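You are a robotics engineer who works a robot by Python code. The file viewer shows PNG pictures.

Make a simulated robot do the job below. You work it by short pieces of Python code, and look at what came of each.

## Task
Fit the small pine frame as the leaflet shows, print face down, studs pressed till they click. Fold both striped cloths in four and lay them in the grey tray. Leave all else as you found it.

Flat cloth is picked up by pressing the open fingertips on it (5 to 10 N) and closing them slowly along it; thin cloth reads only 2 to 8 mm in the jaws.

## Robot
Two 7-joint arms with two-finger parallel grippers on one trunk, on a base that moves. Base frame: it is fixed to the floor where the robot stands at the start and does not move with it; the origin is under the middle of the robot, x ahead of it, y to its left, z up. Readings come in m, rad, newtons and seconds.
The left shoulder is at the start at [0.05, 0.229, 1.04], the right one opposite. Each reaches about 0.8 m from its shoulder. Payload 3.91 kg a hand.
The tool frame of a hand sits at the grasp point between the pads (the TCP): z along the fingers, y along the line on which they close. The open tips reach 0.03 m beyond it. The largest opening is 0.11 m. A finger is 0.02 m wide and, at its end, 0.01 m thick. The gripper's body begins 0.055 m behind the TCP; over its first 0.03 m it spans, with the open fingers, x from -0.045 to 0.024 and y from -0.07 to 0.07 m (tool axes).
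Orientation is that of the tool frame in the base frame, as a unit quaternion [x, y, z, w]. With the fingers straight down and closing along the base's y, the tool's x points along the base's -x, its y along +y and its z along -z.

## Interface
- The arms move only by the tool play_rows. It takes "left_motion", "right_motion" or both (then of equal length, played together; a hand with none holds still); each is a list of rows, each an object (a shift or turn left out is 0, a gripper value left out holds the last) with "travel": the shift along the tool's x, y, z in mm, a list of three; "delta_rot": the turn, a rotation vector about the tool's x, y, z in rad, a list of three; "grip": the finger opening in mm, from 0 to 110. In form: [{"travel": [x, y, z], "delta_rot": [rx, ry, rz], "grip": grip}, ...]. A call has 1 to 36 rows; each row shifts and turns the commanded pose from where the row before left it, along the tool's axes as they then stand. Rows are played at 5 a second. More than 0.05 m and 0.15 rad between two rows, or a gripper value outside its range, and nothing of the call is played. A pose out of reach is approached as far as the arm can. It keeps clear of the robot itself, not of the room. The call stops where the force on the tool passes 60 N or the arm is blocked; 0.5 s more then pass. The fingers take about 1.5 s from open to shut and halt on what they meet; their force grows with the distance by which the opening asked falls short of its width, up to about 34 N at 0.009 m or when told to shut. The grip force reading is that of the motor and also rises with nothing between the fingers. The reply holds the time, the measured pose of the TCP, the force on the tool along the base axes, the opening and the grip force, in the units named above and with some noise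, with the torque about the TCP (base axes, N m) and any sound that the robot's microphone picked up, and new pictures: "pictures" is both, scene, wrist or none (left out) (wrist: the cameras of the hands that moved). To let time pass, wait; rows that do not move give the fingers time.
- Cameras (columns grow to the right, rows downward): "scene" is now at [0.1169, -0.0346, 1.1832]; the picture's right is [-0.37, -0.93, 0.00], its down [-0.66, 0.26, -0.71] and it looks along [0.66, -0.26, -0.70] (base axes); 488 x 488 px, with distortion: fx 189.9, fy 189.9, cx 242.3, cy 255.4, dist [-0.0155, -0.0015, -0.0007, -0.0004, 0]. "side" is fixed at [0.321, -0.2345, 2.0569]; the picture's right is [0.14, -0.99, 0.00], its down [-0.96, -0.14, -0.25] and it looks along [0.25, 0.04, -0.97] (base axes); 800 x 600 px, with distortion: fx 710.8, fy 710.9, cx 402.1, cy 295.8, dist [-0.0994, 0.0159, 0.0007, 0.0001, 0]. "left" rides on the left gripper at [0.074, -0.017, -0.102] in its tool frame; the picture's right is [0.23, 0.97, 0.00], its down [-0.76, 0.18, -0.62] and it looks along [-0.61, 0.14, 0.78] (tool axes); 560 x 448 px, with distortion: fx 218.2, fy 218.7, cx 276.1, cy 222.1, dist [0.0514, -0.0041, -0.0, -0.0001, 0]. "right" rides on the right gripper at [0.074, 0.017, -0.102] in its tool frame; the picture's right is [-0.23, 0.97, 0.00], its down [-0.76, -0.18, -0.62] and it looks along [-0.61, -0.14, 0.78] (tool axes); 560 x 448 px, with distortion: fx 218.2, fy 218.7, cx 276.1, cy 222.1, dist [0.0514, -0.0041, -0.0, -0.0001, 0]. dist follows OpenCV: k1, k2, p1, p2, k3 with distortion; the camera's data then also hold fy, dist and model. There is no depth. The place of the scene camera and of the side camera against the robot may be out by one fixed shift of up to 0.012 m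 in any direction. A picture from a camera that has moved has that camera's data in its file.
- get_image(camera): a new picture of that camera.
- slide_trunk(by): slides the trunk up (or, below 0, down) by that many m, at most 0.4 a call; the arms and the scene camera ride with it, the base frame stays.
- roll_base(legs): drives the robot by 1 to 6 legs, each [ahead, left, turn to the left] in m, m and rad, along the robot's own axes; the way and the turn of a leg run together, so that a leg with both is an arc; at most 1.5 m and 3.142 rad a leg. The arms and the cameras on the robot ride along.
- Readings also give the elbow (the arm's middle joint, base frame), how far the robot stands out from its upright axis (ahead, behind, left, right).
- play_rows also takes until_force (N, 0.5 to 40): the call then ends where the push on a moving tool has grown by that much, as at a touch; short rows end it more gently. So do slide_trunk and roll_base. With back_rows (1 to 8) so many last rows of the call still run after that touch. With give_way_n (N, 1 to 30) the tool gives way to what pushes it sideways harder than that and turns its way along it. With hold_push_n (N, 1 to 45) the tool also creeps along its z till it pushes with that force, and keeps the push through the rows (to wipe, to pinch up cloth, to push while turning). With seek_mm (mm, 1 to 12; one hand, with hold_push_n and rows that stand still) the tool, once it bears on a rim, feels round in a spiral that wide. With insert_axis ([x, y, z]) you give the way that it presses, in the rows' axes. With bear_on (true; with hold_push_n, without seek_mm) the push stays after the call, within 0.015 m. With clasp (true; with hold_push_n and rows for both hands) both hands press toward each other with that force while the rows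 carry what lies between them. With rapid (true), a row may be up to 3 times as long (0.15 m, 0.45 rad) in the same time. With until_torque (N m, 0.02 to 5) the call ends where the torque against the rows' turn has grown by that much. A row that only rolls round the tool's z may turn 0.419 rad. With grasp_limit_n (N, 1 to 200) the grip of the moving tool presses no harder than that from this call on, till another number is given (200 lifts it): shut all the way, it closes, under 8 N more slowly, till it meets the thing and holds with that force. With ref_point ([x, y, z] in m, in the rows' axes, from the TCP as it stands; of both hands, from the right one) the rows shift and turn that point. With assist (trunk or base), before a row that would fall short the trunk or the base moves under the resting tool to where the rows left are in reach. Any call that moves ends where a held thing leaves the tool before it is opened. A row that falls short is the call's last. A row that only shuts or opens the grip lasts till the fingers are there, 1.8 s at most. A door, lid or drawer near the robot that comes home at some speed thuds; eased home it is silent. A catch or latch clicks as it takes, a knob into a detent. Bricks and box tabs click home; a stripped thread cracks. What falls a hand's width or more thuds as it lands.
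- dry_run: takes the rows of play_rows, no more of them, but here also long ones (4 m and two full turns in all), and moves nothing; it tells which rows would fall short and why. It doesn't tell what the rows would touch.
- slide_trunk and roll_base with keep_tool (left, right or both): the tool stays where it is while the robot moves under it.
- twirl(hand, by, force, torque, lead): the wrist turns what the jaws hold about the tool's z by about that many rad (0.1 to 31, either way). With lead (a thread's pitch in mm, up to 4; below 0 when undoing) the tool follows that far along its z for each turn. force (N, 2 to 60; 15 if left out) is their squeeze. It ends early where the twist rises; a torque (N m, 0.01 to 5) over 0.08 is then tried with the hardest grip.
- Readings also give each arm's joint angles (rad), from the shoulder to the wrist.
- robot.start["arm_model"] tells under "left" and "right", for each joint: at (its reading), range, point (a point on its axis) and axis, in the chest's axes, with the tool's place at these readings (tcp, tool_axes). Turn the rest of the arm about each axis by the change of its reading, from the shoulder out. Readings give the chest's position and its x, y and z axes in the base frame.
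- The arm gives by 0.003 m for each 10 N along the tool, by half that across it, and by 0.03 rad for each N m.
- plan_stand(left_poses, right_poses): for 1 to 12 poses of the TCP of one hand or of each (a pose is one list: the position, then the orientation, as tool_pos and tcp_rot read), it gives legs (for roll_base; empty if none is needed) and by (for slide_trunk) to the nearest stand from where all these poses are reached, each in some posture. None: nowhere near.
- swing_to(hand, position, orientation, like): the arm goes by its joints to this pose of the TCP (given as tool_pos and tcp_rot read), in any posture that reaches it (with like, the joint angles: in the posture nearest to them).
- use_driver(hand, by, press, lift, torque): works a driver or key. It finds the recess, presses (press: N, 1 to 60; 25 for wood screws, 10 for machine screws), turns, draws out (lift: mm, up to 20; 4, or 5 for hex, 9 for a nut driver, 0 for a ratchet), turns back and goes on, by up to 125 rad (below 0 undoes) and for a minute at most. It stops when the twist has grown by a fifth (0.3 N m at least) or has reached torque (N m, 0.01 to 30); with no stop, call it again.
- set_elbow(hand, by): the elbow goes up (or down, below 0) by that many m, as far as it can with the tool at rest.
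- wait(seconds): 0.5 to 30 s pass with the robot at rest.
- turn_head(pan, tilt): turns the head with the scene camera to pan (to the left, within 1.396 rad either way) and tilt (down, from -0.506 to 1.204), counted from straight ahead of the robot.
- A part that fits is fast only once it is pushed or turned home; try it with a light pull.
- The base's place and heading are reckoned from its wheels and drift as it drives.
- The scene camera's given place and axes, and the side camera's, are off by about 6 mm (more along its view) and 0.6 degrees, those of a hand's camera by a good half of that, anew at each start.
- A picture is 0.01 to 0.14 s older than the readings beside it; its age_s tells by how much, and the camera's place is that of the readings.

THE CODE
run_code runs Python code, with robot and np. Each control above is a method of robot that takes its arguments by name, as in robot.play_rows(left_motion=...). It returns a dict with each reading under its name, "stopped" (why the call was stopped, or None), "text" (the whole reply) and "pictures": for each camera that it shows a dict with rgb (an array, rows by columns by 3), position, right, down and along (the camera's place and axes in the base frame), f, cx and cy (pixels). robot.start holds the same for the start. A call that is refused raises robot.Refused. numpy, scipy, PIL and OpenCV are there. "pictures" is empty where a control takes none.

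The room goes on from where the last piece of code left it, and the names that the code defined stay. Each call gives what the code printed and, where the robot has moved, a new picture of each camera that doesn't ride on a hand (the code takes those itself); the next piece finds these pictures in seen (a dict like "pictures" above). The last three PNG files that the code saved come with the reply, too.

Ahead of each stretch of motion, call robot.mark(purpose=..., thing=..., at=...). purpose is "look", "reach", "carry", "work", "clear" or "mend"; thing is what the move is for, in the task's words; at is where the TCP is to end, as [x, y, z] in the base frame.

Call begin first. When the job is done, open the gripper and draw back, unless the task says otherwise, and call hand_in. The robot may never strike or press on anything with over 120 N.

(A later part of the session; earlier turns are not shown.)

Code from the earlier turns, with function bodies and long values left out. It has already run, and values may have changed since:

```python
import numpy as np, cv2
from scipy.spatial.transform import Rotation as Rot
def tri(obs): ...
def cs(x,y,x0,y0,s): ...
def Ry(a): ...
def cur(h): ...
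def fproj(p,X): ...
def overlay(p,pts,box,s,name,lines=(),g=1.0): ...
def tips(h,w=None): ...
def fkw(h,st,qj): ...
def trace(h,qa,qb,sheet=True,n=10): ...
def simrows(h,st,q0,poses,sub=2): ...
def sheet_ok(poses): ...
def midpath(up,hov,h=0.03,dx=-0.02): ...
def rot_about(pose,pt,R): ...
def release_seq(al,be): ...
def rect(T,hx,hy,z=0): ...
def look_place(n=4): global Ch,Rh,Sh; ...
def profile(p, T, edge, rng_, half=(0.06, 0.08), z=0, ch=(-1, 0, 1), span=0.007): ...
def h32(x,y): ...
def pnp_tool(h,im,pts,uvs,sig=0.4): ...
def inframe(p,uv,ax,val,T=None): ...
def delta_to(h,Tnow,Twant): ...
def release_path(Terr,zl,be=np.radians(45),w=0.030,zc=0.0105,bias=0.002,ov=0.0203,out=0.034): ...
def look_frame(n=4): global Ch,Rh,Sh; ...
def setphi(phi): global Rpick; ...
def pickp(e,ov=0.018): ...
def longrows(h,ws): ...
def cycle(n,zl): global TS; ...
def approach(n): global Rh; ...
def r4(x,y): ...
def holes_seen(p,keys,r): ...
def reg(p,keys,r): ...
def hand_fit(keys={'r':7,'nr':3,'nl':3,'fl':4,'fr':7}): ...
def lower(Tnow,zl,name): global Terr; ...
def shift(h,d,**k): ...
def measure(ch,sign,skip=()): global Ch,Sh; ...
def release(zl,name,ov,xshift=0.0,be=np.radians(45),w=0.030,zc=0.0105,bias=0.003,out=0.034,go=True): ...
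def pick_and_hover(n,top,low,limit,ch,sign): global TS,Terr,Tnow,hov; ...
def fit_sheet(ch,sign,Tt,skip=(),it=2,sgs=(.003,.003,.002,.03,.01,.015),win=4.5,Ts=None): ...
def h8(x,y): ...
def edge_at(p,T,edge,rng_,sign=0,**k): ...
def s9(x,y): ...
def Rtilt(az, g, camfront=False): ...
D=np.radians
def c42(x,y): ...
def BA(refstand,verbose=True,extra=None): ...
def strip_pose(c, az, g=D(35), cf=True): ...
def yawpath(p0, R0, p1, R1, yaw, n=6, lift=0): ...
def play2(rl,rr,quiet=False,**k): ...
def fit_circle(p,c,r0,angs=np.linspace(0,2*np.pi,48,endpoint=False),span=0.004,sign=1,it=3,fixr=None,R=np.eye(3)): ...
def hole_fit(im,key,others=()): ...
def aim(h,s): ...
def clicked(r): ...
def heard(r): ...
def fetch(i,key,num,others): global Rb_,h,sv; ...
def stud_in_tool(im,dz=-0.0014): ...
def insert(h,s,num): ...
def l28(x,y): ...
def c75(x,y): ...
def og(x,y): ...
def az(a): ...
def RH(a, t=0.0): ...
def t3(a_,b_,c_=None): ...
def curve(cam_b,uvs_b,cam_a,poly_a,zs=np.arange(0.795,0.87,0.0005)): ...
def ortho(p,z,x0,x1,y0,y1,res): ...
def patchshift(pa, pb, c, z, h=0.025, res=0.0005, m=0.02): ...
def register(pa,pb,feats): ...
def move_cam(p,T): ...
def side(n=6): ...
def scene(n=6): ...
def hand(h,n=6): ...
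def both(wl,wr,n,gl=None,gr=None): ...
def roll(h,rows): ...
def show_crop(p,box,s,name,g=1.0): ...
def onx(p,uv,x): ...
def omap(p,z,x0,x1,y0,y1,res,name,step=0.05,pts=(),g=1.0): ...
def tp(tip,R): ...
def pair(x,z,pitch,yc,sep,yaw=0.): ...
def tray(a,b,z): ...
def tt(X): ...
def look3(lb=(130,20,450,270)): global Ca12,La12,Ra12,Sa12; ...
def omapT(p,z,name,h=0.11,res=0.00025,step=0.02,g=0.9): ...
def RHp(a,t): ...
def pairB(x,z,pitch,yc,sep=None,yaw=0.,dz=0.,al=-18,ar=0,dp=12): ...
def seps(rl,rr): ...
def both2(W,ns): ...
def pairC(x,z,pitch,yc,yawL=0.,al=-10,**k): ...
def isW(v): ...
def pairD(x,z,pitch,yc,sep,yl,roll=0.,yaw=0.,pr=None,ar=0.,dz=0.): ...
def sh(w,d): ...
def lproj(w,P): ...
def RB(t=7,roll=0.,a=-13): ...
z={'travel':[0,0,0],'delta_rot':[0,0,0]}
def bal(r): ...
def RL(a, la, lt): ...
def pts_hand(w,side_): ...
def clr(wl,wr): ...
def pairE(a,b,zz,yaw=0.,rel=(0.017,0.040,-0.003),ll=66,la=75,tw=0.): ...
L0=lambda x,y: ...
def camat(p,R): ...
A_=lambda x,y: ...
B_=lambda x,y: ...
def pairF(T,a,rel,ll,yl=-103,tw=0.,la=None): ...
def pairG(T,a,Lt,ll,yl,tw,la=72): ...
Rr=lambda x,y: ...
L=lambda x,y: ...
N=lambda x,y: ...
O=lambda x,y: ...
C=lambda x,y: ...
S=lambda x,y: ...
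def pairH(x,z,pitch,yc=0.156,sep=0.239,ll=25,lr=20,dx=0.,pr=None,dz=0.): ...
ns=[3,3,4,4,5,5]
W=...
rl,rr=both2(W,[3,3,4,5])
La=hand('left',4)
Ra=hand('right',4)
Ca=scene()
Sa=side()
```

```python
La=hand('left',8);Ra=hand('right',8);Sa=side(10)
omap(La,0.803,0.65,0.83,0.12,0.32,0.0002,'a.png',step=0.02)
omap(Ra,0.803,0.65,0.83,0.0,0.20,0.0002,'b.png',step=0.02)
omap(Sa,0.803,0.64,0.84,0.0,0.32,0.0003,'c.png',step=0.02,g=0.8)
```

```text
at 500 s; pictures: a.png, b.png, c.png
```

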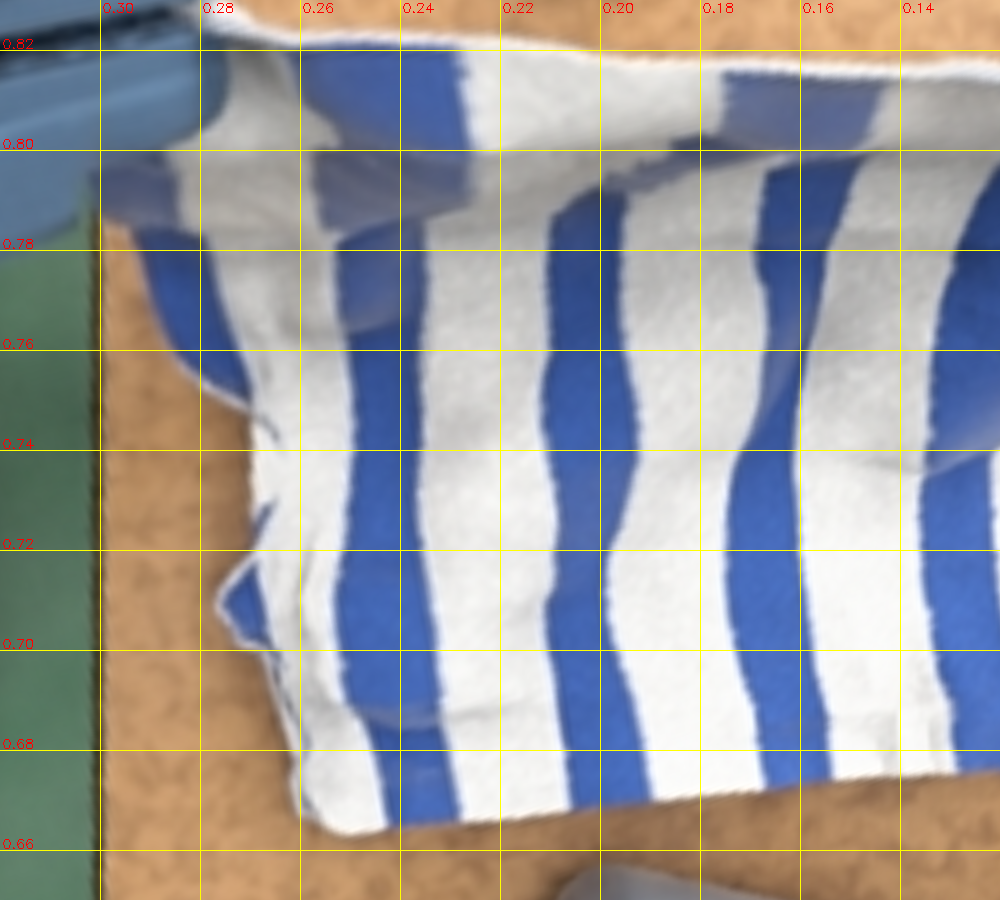

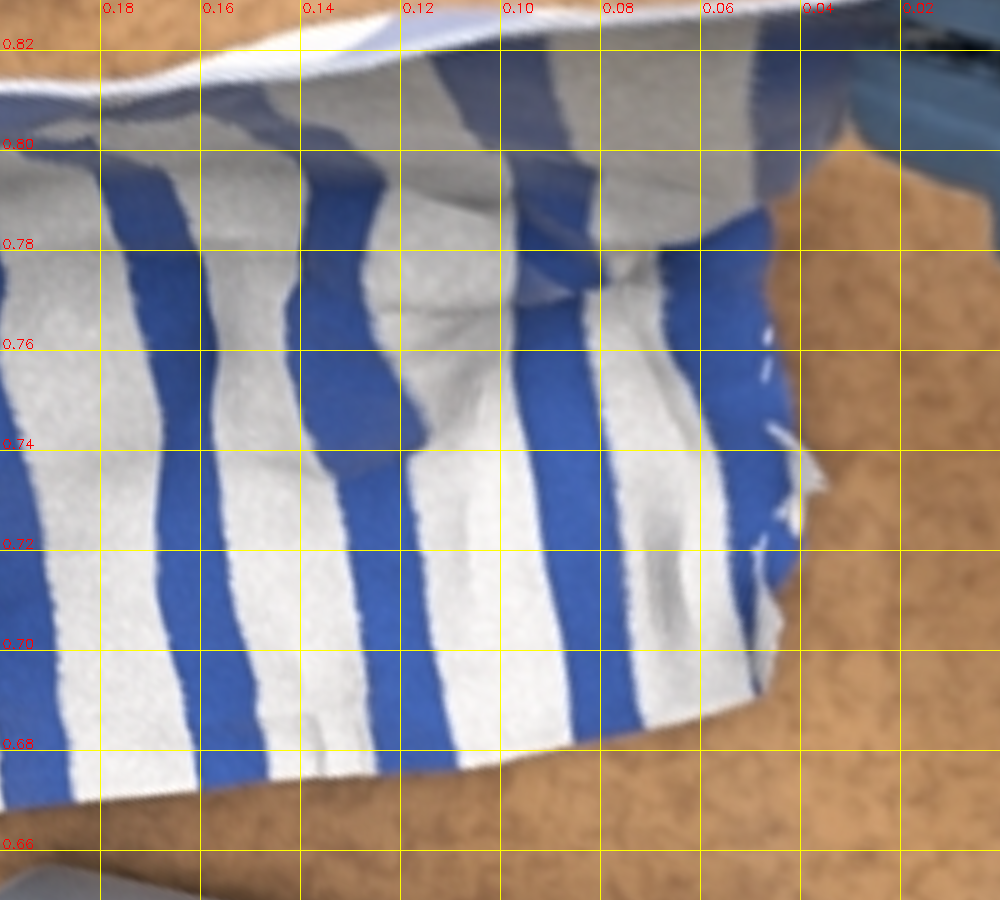

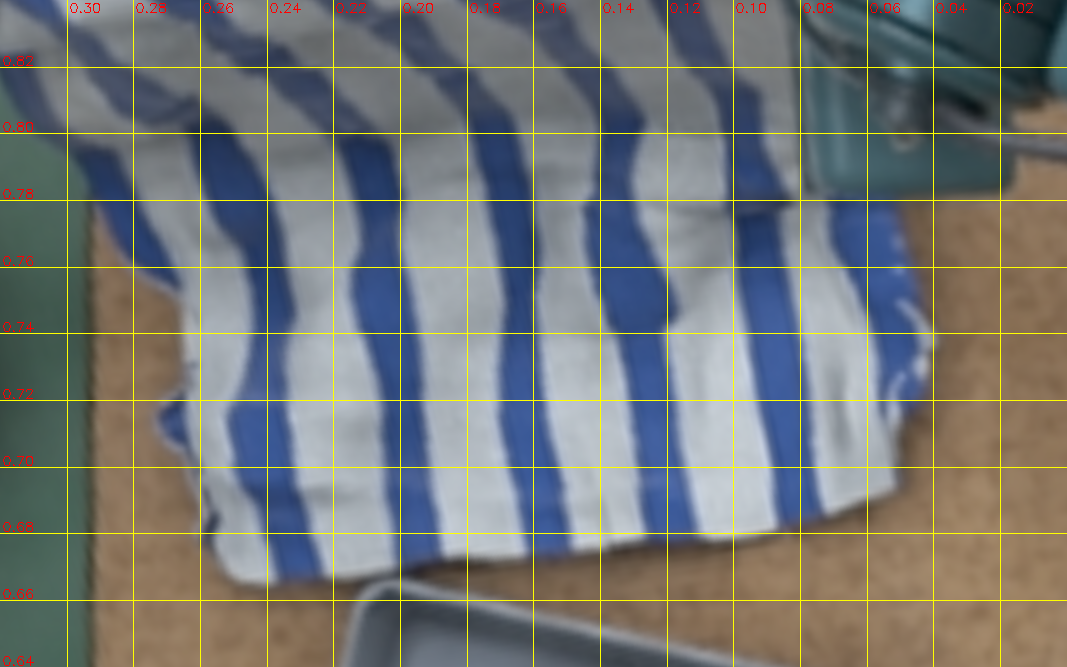

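```python
W=[pairH(0.785,0.915,22,ll=22,lr=19,sep=0.242,yc=0.155,dx=-0.003),pairH(0.755,0.875,22,ll=18,lr=17,yc=0.151,sep=0.242,dx=-0.007),pairH(0.712,0.83,20,ll=13,lr=14,yc=0.145,sep=0.242,dx=-0.011)]
rl,rr=both2(W,[3,3,5])
t=robot.dry_run(left_motion=rl,right_motion=rr)['text']; print(t)
if 'every row' in t:
    r=play2(rl,rr)
    La=hand('left',4);Ra=hand('right',4);Ca=scene();Sa=side()
    show_crop(La,(60,0,500,320),2.5,'a.png',0.9)
    show_crop(Ra,(60,0,500,320),2.5,'b.png',0.9)
    omap(Sa,0.805,0.64,0.86,-0.01,0.32,0.0003,'c.png',step=0.02,g=0.8)
```

```text
every row is in reach
t 502.7 stopped: None
  left pos [0.6907 0.2726 0.857 ] z [ 0.333 -0.228 -0.915] F [0.9, -1.6, 1.3] T [0.08, 0.19, 0.0] w 0.0017 gf 33.9 q [ 1.58  0.66 -1.78  1.48 -1.52  0.95 -1.06]
  right pos [0.7132 0.0166 0.8557] z [ 0.333  0.242 -0.912] F [-0.2, 1.6, 0.6] T [-0.02, 0.05, 0.01] w 0.002 gf 10.6 q [ 1.52  0.63 -1.71  1.76 -1.97  1.12 -0.12]
  > left joints allow a turn about the tool's z of: [1.92, -4.014]
  > right joints allow a turn about the tool's z of: [3.84, -2.967]
  elbows [0.367, 0.4541, 1.0909] [0.5791, -0.318, 1.0771] chest z 1.0937
at 503 s; pictures: scene, side, a.png, b.png, c.png
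```

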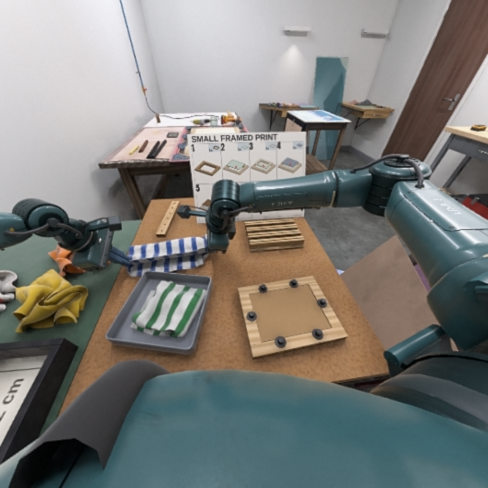

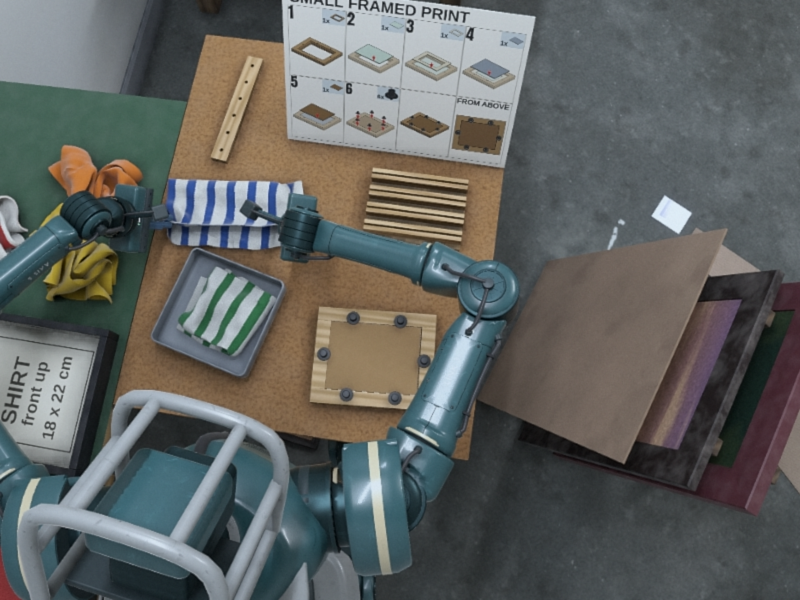

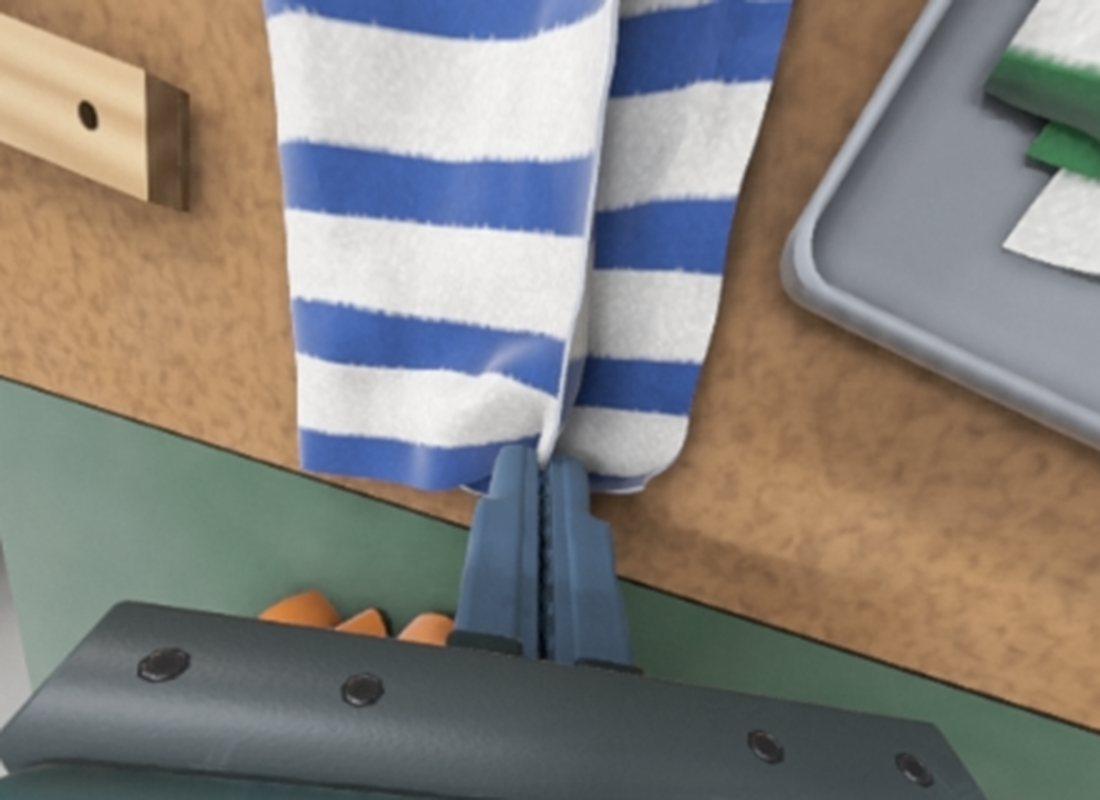

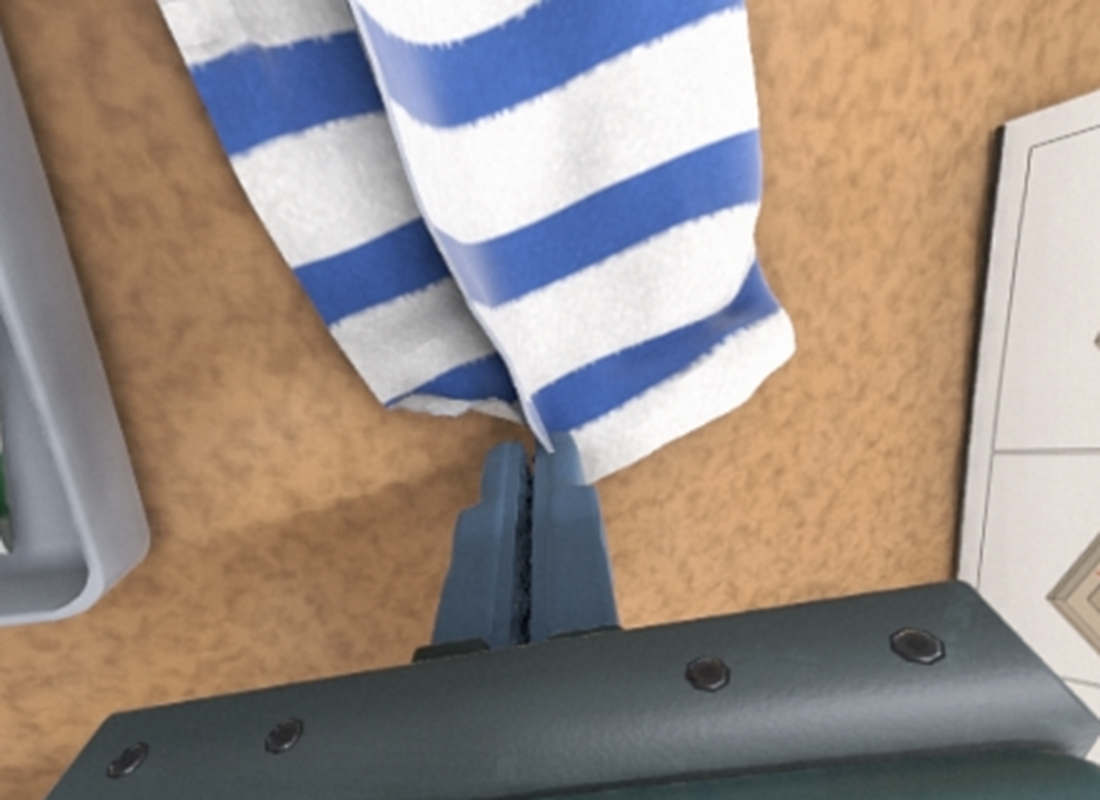

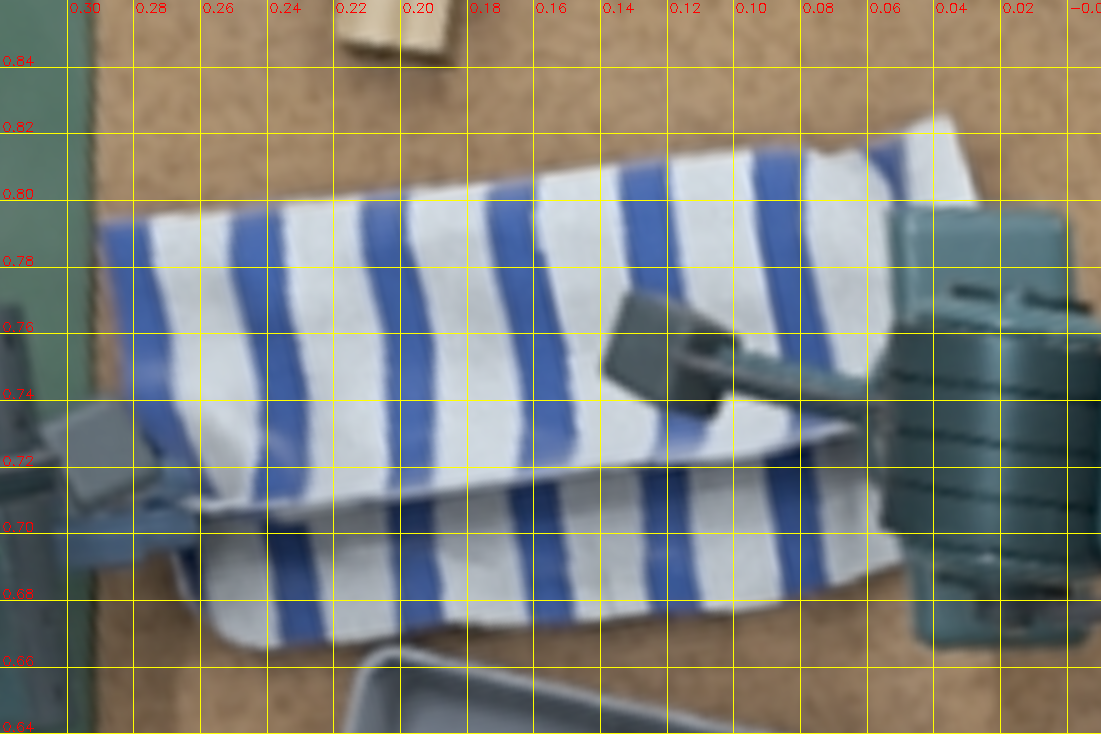

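```python
Rr=lambda x,y:(Ra,cs(x,y,60,0,2.5)); L=lambda x,y:(La,cs(x,y,60,0,2.5))
def So(u,v): return (Sa,fproj(Sa,[[0.86-v*0.0003,0.32-u*0.0003,0.805]])[0])
for n,o in (('s2 L edge',[Rr(436,232),So(785,447)]),('s2 R edge',[Rr(478,295),So(838,432)]),('s2 L fold',[Rr(757,130),So(752,150)]),('s3 R fold',[Rr(745,5),So(668,160)]),('s3 R edge',[Rr(388,98),So(706,460)]),
            ('s5 L edge',[L(588,237),So(388,497)]),('s5 R edge',[L(597,157),So(433,490)]),('s5 L fold',[L(286,208),So(358,197)]),('s6 R fold',[L(296,298),So(280,207)]),('s6 R edge',[L(567,338),So(306,500)]),('lower s5',[L(722,273),So(396,633)]),('lower s3',[Rr(230,155),So(698,612)])):
    X,e=tri(o); print(n,X.round(3),e)
```

```text
s2 L edge [0.713 0.079 0.839] [np.float64(3.5), np.float64(3.5)]
s2 R edge [0.724 0.067 0.816] [np.float64(3.3), np.float64(3.3)]
s2 L fold [0.814 0.094 0.806] [np.float64(0.5), np.float64(0.5)]
s3 R fold [0.812 0.12  0.806] [np.float64(0.3), np.float64(0.3)]
s3 R edge [0.705 0.096 0.859] [np.float64(2.3), np.float64(2.3)]
s5 L edge [0.708 0.203 0.807] [np.float64(1.8), np.float64(1.8)]
s5 R edge [0.709 0.187 0.813] [np.float64(1.6), np.float64(1.6)]
s5 L fold [0.801 0.213 0.806] [np.float64(0.8), np.float64(0.8)]
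s6 R fold [0.799 0.237 0.804] [np.float64(0.9), np.float64(0.9)]
s6 R edge [0.709 0.229 0.804] [np.float64(1.6), np.float64(1.6)]
lower s5 [0.671 0.204 0.799] [np.float64(1.2), np.float64(1.2)]
lower s3 [0.674 0.108 0.812] [np.float64(0.9), np.float64(0.9)]
at 503 s; pictures: none, as the robot has not moved
```

```python
w=pairH(0.703,0.816,24,ll=12,lr=13,yc=0.145,sep=0.24,dx=-0.011)
rl,rr=both2([w],[4])
r=play2(rl,rr,quiet=True); print(r['stopped'],r['left_force'],r['right_force'])
if not r['stopped']:
    robot.mark(purpose='clear',thing='blue striped cloth',at=[0.68,0.31,0.90])
    w1=pairH(0.699,0.818,24,ll=12,lr=13,yc=0.145,sep=0.245,dx=-0.011)
    w2=pairH(0.696,0.828,22,ll=12,lr=13,yc=0.147,sep=0.29,dx=-0.011)
    w3=pairH(0.69,0.875,18,ll=12,lr=13,yc=0.147,sep=0.315,dx=-0.008)
    a,b=both2([w1,w2,w3],[2,3,3])
    a=[dict(z,grip=14.)]+a; b=[dict(z,grip=14.)]+b
    for rows in (a,b):
        rows[1]['grip']=20.; rows[2]['grip']=24.
    r=play2(a,b)
    La=hand('left',4);Ra=hand('right',4);Ca=scene();Sa=side()
    show_crop(La,(60,0,500,320),2.5,'a.png',0.9)
    show_crop(Ra,(60,0,500,320),2.5,'b.png',0.9)
    omap(Sa,0.805,0.64,0.86,-0.01,0.32,0.0003,'c.png',step=0.02,g=0.8)
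```

```text
None [0.4, -0.9, 1.8] [-0.2, 0.5, 0.8]
t 506.4 stopped: None
  left pos [0.6737 0.3109 0.9021] z [ 0.302 -0.21  -0.93 ] F [0.3, -0.2, 0.9] T [0.04, 0.07, 0.0] w 0.0237 gf 0.1 q [ 1.68  0.76 -1.78  1.52 -1.43  1.07 -1.14]
  right pos [ 0.6895 -0.0163  0.9029] z [ 0.301  0.225 -0.927] F [-0.1, 0.7, 0.7] T [-0.07, 0.02, -0.01] w 0.0241 gf 0.1 q [ 1.62  0.75 -1.68  1.91 -1.84  1.22 -0.13]
  > left joints allow a turn about the tool's z of: [1.745, -4.189]
  > right joints allow a turn about the tool's z of: [3.142, -2.793]
  elbows [0.343, 0.471, 1.1151] [0.567, -0.3523, 1.102] chest z 1.0926
at 506 s; pictures: scene, side, a.png, b.png, c.png
```

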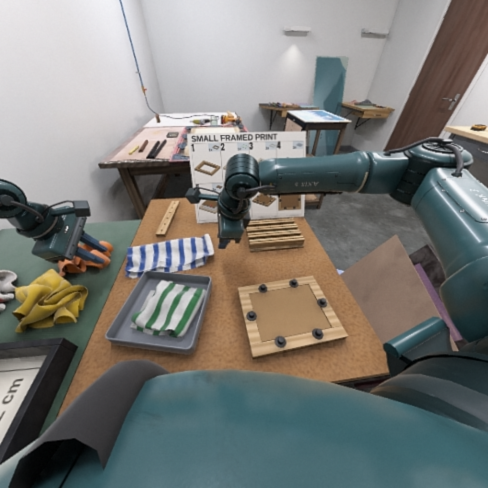

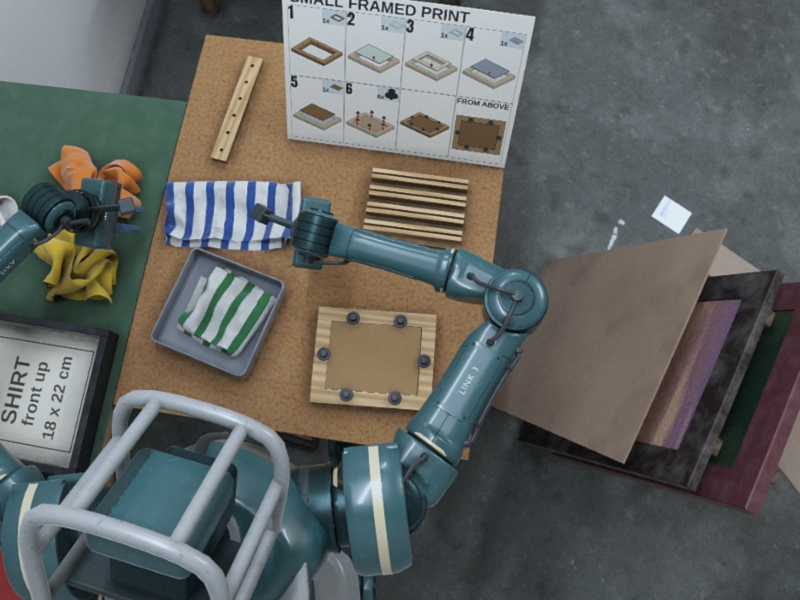

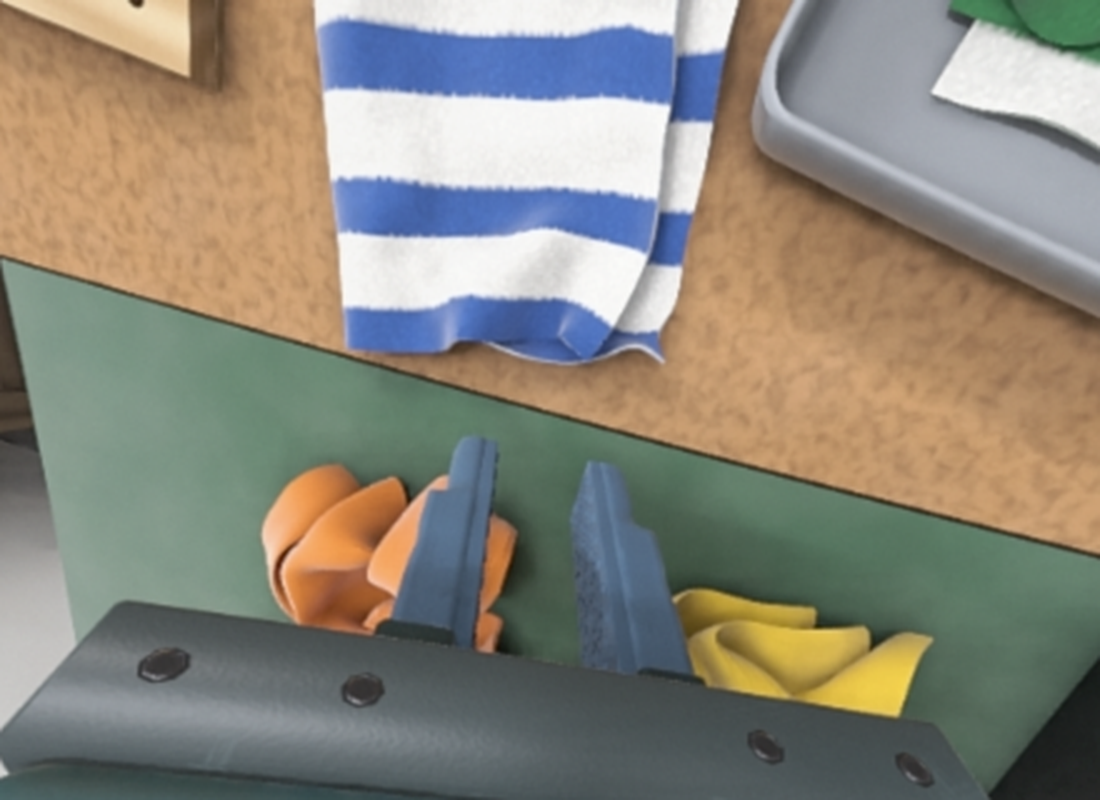

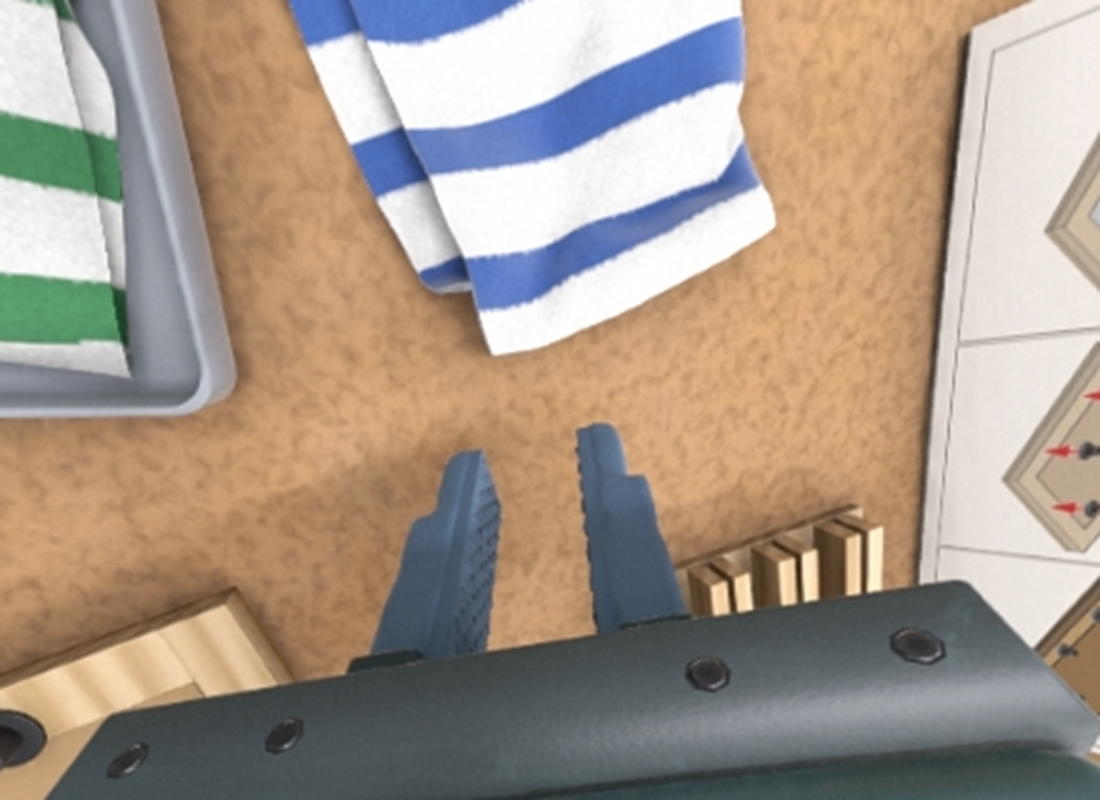

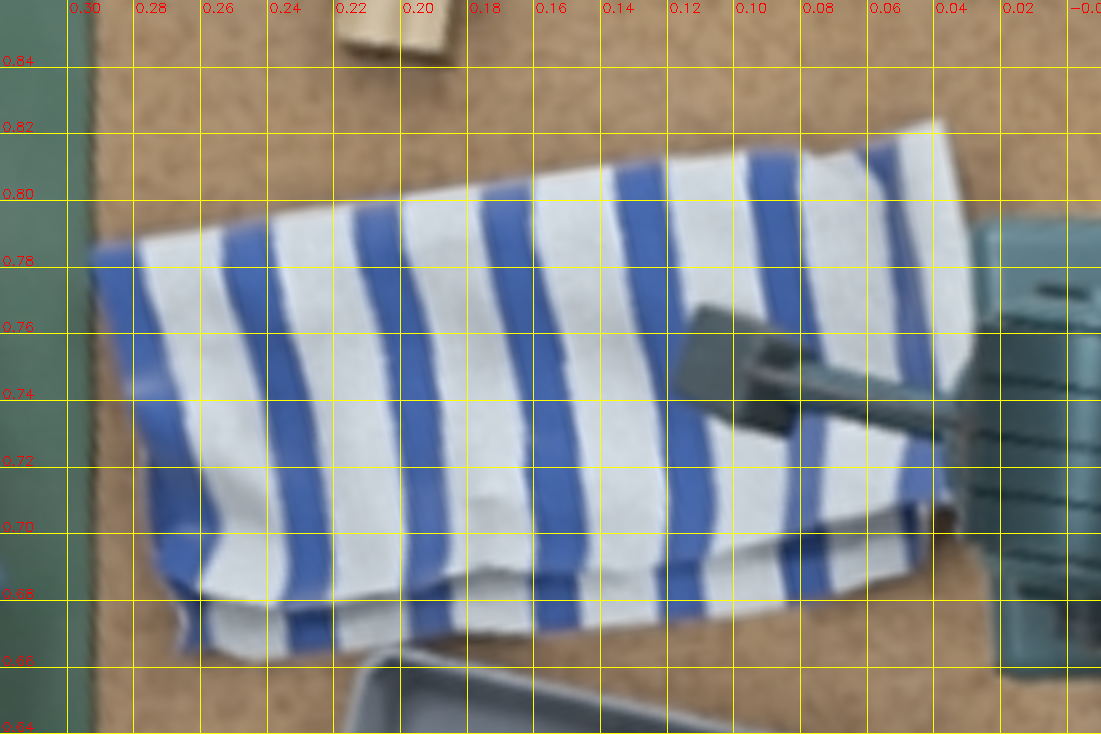

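```python
def pairS(c,a,pitch=0.,sep=0.113,ll=2.,lr=8.):
    # spine from N (right hand) to C (left hand) along azimuth a; pitch: fingers lean toward azimuth a-90
    u=az(a); c=np.array(c,float); Q=Rot.from_rotvec(-D(pitch)*u).as_matrix()
    return tp(c+u*sep/2,Q@RL(a,a,ll)),tp(c-u*sep/2,Q@RL(a+180,a,lr))
w=pairS((0.736,0.154,0.80),7,30); print(w[0][1][:,2],w[1][1][:,2])
c0=np.array([0.7362,0.1545,0.80])
mid=(tp((0.75,0.25,0.885),RL(-40,-25,8)),tp((0.69,0.075,0.885),RL(140,40,12)))
pre=pairS(c0+[0,0,0.055],7); dn=pairS(c0,7)
print(clr(*mid),clr(*pre),clr(*dn))
Wall=[mid,pre,dn,pairS(c0+[0,0,0.16],7),pairS((0.69,0.12,0.96),42),pairS(tray(0.09,0,0.945),77),pairS(tray(-0.05,0,0.85),77,30)]
for k in (3,5,7):
    print(k,robot.dry_run(left_motion=longrows('left',[w[0] for w in Wall[:k]]),right_motion=longrows('right',[w[1] for w in Wall[:k]]))['text'])
```

```text
[ 0.0955 -0.4917 -0.8655] [ 0.1985 -0.4745 -0.8576]
(np.float64(0.056), array([ 0.024,  0.07 , -0.055]), array([ 0.024,  0.07 , -0.055])) (np.float64(0.033), array([-0.045, -0.07 , -0.055]), array([-0.045,  0.07 , -0.055])) (np.float64(0.033), array([-0.045, -0.07 , -0.055]), array([-0.045,  0.07 , -0.055]))
3 left hand would fall short: row 2, 3 (row 2: the arm would meet the other arm; short by 0.022 m and 0.175 rad; no clear posture reaches the last pose from here; it does with the base 0.1 m ahead and 0.0 to the left; it does with the tool turned by [0.07, -0.524, 0.0] rad about the base axes; with assist the robot looks for a place from which the rows are in reach)
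right hand would fall short: row 2 (row 2: the arm would meet the other arm; short by 0.008 m and 0.07 rad; another posture of the arm reaches the last pose; with assist the robot looks for a place from which the rows are in reach)
5 left hand would fall short: row 2, 3, 4, 5 (row 2: the arm would meet the other arm; short by 0.022 m and 0.175 rad; another posture of the arm reaches the last pose; with assist the robot looks for a place from which the rows are in reach)
right hand would fall short: row 2 (row 2: the arm would meet the other arm; short by 0.008 m and 0.07 rad; another posture of the arm reaches the last pose; with assist the robot looks for a place from which the rows are in reach)
7 left hand would fall short: row 2, 3, 4, 5 (row 2: the arm would meet the other arm; short by 0.022 m and 0.175 rad; another posture of the arm reaches the last pose; with assist the robot looks for a place from which the rows are in reach)
right hand would fall short: row 2 (row 2: the arm would meet the other arm; short by 0.008 m and 0.07 rad; another posture of the arm reaches the last pose; with assist the robot looks for a place from which the rows are in reach)
at 506 s; pictures: scene, side
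```

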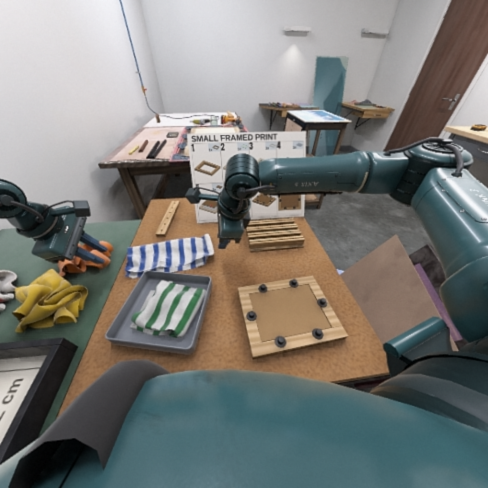

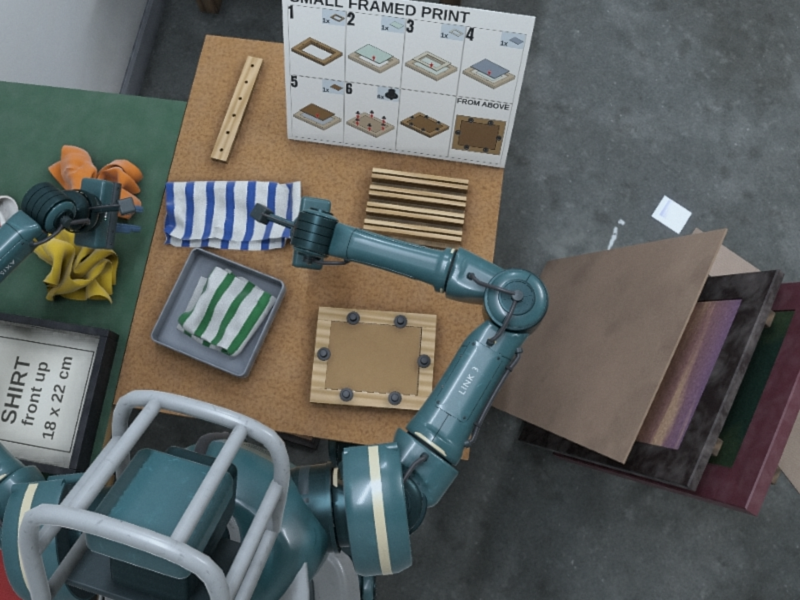

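```python
def short(t): 
    import re
    return ' | '.join(re.sub(r'; with assist.*','',l)[:330] for l in t.split('\n'))
for ll in (-8,-3,2,8):
    w=pairS(c0,7,ll=ll)[0]; wm=pairS(c0+[0,0,0.15],7,ll=ll)[0]
    print('left alone',ll,short(robot.dry_run(left_motion=longrows('left',[mid[0],w,wm]))['text']))
for ll,lr in ((2,15),(2,22),(-3,12),(-3,18),(6,28)):
    Ww=[(tp((0.77,0.25,0.885),RL(-30,-25,6)),tp((0.675,0.06,0.885),RL(150,30,lr+3))),pairS(c0+[0,0,0.055],7,ll=ll,lr=lr),pairS(c0,7,ll=ll,lr=lr)]
    a,b=both2(Ww,[9,7,3])
    print(ll,lr,short(robot.dry_run(left_motion=a,right_motion=b)['text']))
```

```text
left alone -8 left hand would fall short: row 2, 3 (row 2: the arm is stretched; short by 0.062 m and 0.401 rad; no clear posture reaches the last pose from here; it does with the base 0.2 m ahead and 0.0 to the left; it does with the tool turned by [0.07, -0.524, 0.0] rad about the base axes
left alone -3 left hand would fall short: row 2, 3 (row 2: the arm is stretched; short by 0.045 m and 0.279 rad; no clear posture reaches the last pose from here; it does with the base 0.1 m ahead and 0.0 to the left; it does with the tool turned by [0.07, -0.524, 0.0] rad about the base axes
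left alone 2 left hand would fall short: row 2, 3 (row 2: the arm is stretched; short by 0.024 m and 0.157 rad; no clear posture reaches the last pose from here; it does with the base 0.1 m ahead and 0.0 to the left; it does with the tool turned by [0.07, -0.524, 0.0] rad about the base axes
left alone 8 every row is in reach
2 15 left hand would fall short: row 14, 15, 16, 19 (row 14: the arm is stretched; short by 0.005 m and 0.035 rad; no clear posture reaches the last pose from here; it does with the base 0.1 m ahead and 0.0 to the left; it does with the tool turned by [0.07, -0.524, 0.0] rad about the base axes | right hand would fall short: row 15, 16 (row 15: the arm would meet the other arm; short by 0.01 m and 0.07 rad; another posture of the arm reaches the last pose
2 22 left hand would fall short: row 14, 15, 16, 19 (row 14: the arm is stretched; short by 0.005 m and 0.035 rad; no clear posture reaches the last pose from here; it does with the base 0.1 m ahead and 0.0 to the left; it does with the tool turned by [0.07, -0.524, 0.0] rad about the base axes | right hand would fall short: row 16 (row 16: the arm would meet the other arm; short by 0.005 m and 0.052 rad; another posture of the arm reaches the last pose
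-3 12 left hand would fall short: row 13, 14, 15, 16, 18 (row 13: the arm is stretched; short by 0.015 m and 0.07 rad; no clear posture reaches the last pose from here; it does with the base 0.1 m ahead and 0.0 to the left; it does with the tool turned by [0.07, -0.524, 0.0] rad about the base axes | right hand would fall short: row 16 (row 16: the arm would meet the other arm; short by 0.004 m and 0.052 rad; another posture of the arm reaches the last pose
-3 18 left hand would fall short: row 13, 14, 15, 16, 18 (row 13: the arm is stretched; short by 0.015 m and 0.07 rad; no clear posture reaches the last pose from here; it does with the base 0.1 m ahead and 0.0 to the left; it does with the tool turned by [0.07, -0.524, 0.0] rad about the base axes
6 28 left hand would fall short: row 19 (row 19: the arm would meet the other arm; short by 0.004 m and 0.0 rad; another posture of the arm reaches the last pose
at 506 s; pictures: scene, side
```

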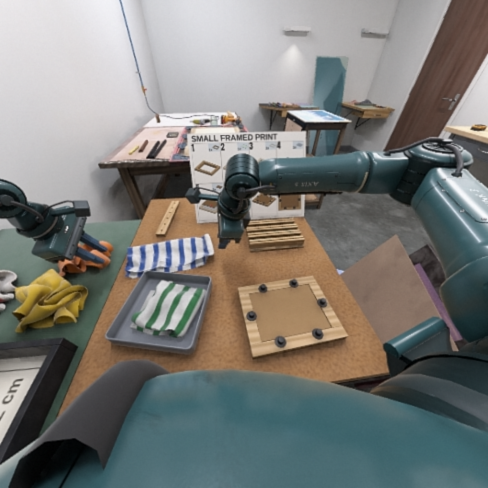

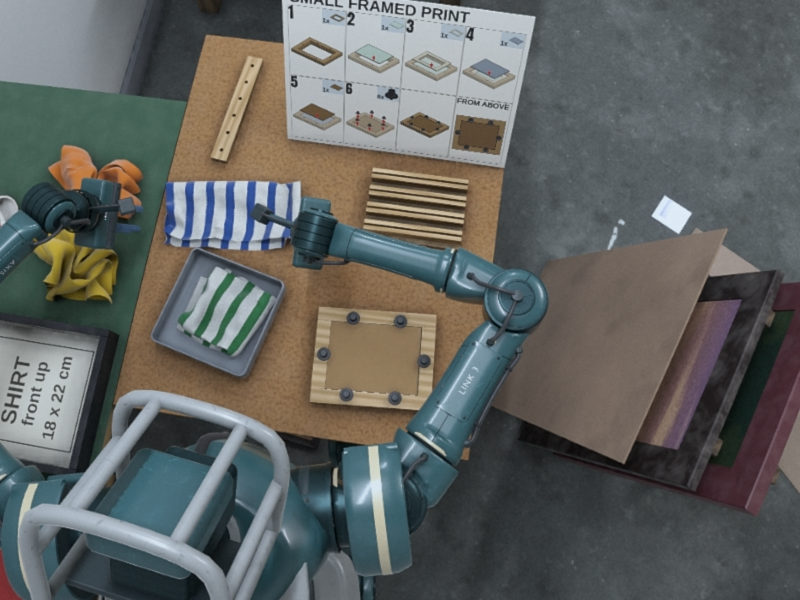

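```python
def pairS(c,a,pl=0.,pr=0.,sep=0.113,ll=9.,lr=8.,dzl=0.):
    u=az(a); c=np.array(c,float); Q=lambda p:Rot.from_rotvec(-D(p)*u).as_matrix()
    return tp(c+u*sep/2+[0,0,dzl],Q(pl)@RL(a,a,ll)),tp(c-u*sep/2,Q(pr)@RL(a+180,a,lr))
def longboth(Ws):
    return dict(left_motion=longrows('left',[w[0] for w in Ws]),right_motion=longrows('right',[w[1] for w in Ws]))
R0=cur('right'); 
rmid=tp((0.68,0.05,0.885),RL(160,30,12))
for pl,ll,lr in ((35,6,8),(35,0,10),(45,0,10),(40,-4,10)):
    A=pairS(c0,7); B=pairS(c0,7,pl=pl,ll=ll,lr=lr,dzl=0.02); Bh=pairS(c0+[0,0,0.055],7,lr=lr)
    Ws=[(mid[0],R0),(A[0],R0),(B[0],rmid),(B[0],Bh[1]),(B[0],B[1])]
    print(pl,ll,lr,clr(B[0],B[1])[0],short(robot.dry_run(**longboth(Ws))['text']))
```

```text
35 6 8 0.026 every row is in reach
35 0 10 0.039 left hand would fall short: row 3, 4, 5 (row 3: the arm is stretched; short by 0.007 m and 0.175 rad; no clear posture reaches the last pose from here; it does with the base 0.1 m ahead and 0.0 to the left; it does with the tool turned by [0.401, -0.262, 0.209] rad about the base axes
45 0 10 0.039 left hand would fall short: row 3, 4, 5 (row 3: the arm is stretched; short by 0.008 m and 0.227 rad; no clear posture reaches the last pose from here; it does with the base 0.1 m ahead and 0.0 to the left; it does with the tool turned by [0.401, -0.209, 0.262] rad about the base axes
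40 -4 10 0.044 left hand would fall short: row 3, 4, 5 (row 3: the arm is stretched; short by 0.013 m and 0.401 rad; no clear posture reaches the last pose from here; it does with the base 0.1 m ahead and 0.0 to the left; it does with the tool turned by [0.052, -0.401, 0.332] rad about the base axes
at 506 s; pictures: scene, side
```

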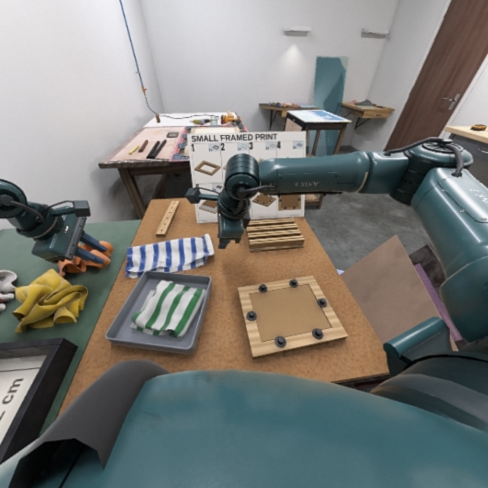

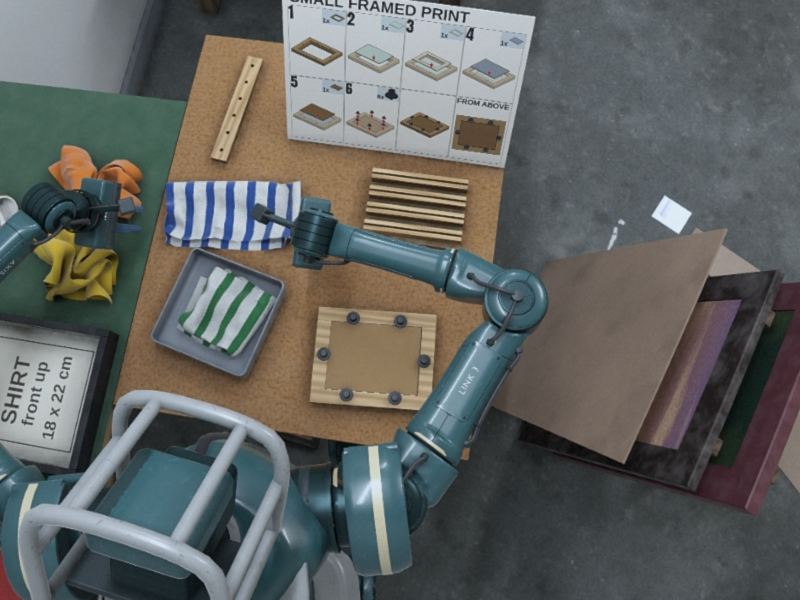

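```python
A=pairS(c0,7); B=pairS(c0,7,pl=35,ll=6,lr=8,dzl=0.02); Bh=pairS(c0+[0,0,0.055],7,lr=8)
def carry(sep=0.113):
    return [pairS((0.732,0.153,0.86),7,35,0,sep,7,13),
    pairS((0.718,0.145,0.935),12,32,0,sep,7,20),
    pairS((0.705,0.122,0.945),35,22,0,sep,2,18),
    pairS(tray(0.145,0,0.94),58,14,4,sep,-7,16),
    pairS(tray(0.115,0,0.932),77,12,12,sep,-12,14),
    pairS(tray(0.07,0,0.922),77,16,16,sep,-12,14),
    pairS(tray(0.025,0,0.898),77,22,22,sep,-12,14),
    pairS(tray(-0.018,0,0.87),77,27,27,sep,-12,14),
    pairS(tray(-0.05,0,0.845),77,30,30,sep,-12,14)]
Wc=carry()
Ws=[(mid[0],R0),(A[0],R0),(B[0],rmid),(B[0],Bh[1]),(B[0],B[1])]+Wc
print([clr(*w)[0] for w in Wc])
print(short(robot.dry_run(**longboth(Ws))['text']))
```

```text
[np.float64(0.03), np.float64(0.041), np.float64(0.047), np.float64(0.059), np.float64(0.063), np.float64(0.063), np.float64(0.063), np.float64(0.063), np.float64(0.063)]
every row is in reach
at 506 s; pictures: scene, side
```

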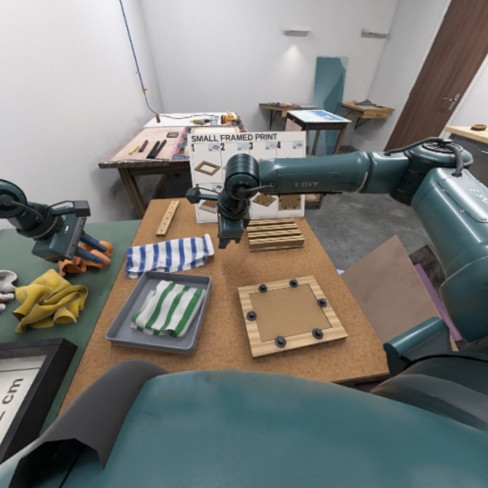

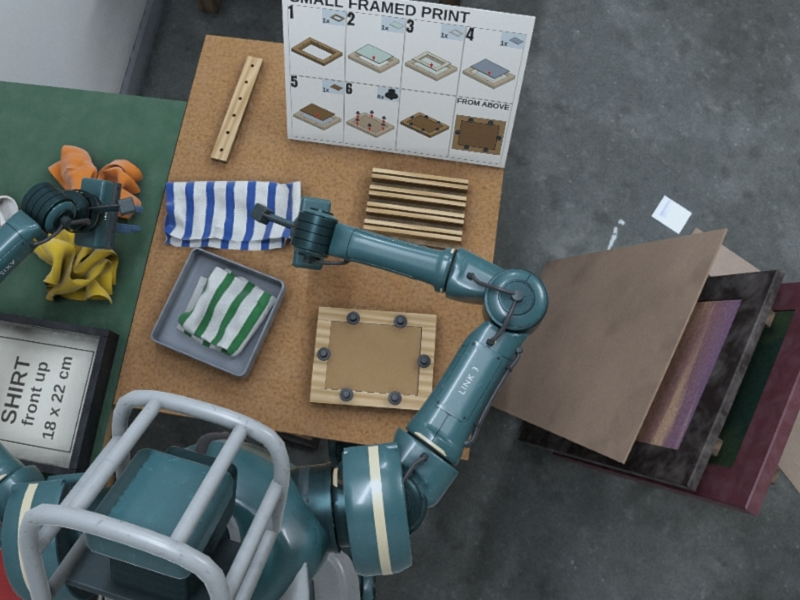

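```python
Cc=np.array([0.7925,0.160,0.80]); RC=RL(7,7,9)
rm0=tp((0.69,0.0,0.885),RL(125,55,16)); rmid=tp((0.675,0.02,0.885),RL(165,35,13))
W=[(tp((0.75,0.25,0.885),RL(-40,-25,12)),rm0),(tp(Cc+[0,0,0.035],RC),rmid)]
rl,rr=both2(W,[7,8])
for i,g in enumerate(np.linspace(27,44,6)): rl[i]['grip']=float(g); rr[i]['grip']=float(min(g,40))
t=robot.dry_run(left_motion=rl,right_motion=rr)['text']; print(t)
if 'every row' in t:
    robot.mark(purpose='reach',thing='blue striped cloth',at=[float(v) for v in tp(Cc,RC)[0]])
    r=play2(rl,rr)
    La=hand('left',6);Ra=hand('right',6)
    p,R=cur('left')
    pts=[np.array(q)+[0,0,0.803-q[2]] for q in tips('left')]
    overlay(La,pts,(120,40,440,280),3.5,'a.png',g=0.9)
    omap(La,0.808,0.70,0.86,0.06,0.26,0.0002,'b.png',step=0.02,pts=pts)
```

```text
every row is in reach
t 509.8 stopped: None
  left pos [0.7872 0.1594 0.8632] z [ 0.155  0.021 -0.988] F [-0.2, -0.3, 0.8] T [0.04, 0.0, 0.0] w 0.0437 gf 0.1 q [ 1.57 -0.11 -1.87  0.55 -1.39  1.28  0.52]
  right pos [0.6702 0.016  0.9126] z [ 0.183  0.124 -0.975] F [-0.6, 0.7, 0.7] T [-0.09, -0.05, -0.01] w 0.04 gf 0.1 q [ 1.67  0.58 -1.69  1.79 -1.68  1.35 -1.39]
  > left joints allow a turn about the tool's z of: [3.491, -2.443]
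  > right joints allow a turn about the tool's z of: [4.363, -1.571]
  elbows [0.4741, 0.2458, 1.091] [0.583, -0.303, 1.12] chest z 1.0954
at 510 s; pictures: scene, side, a.png, b.png
```

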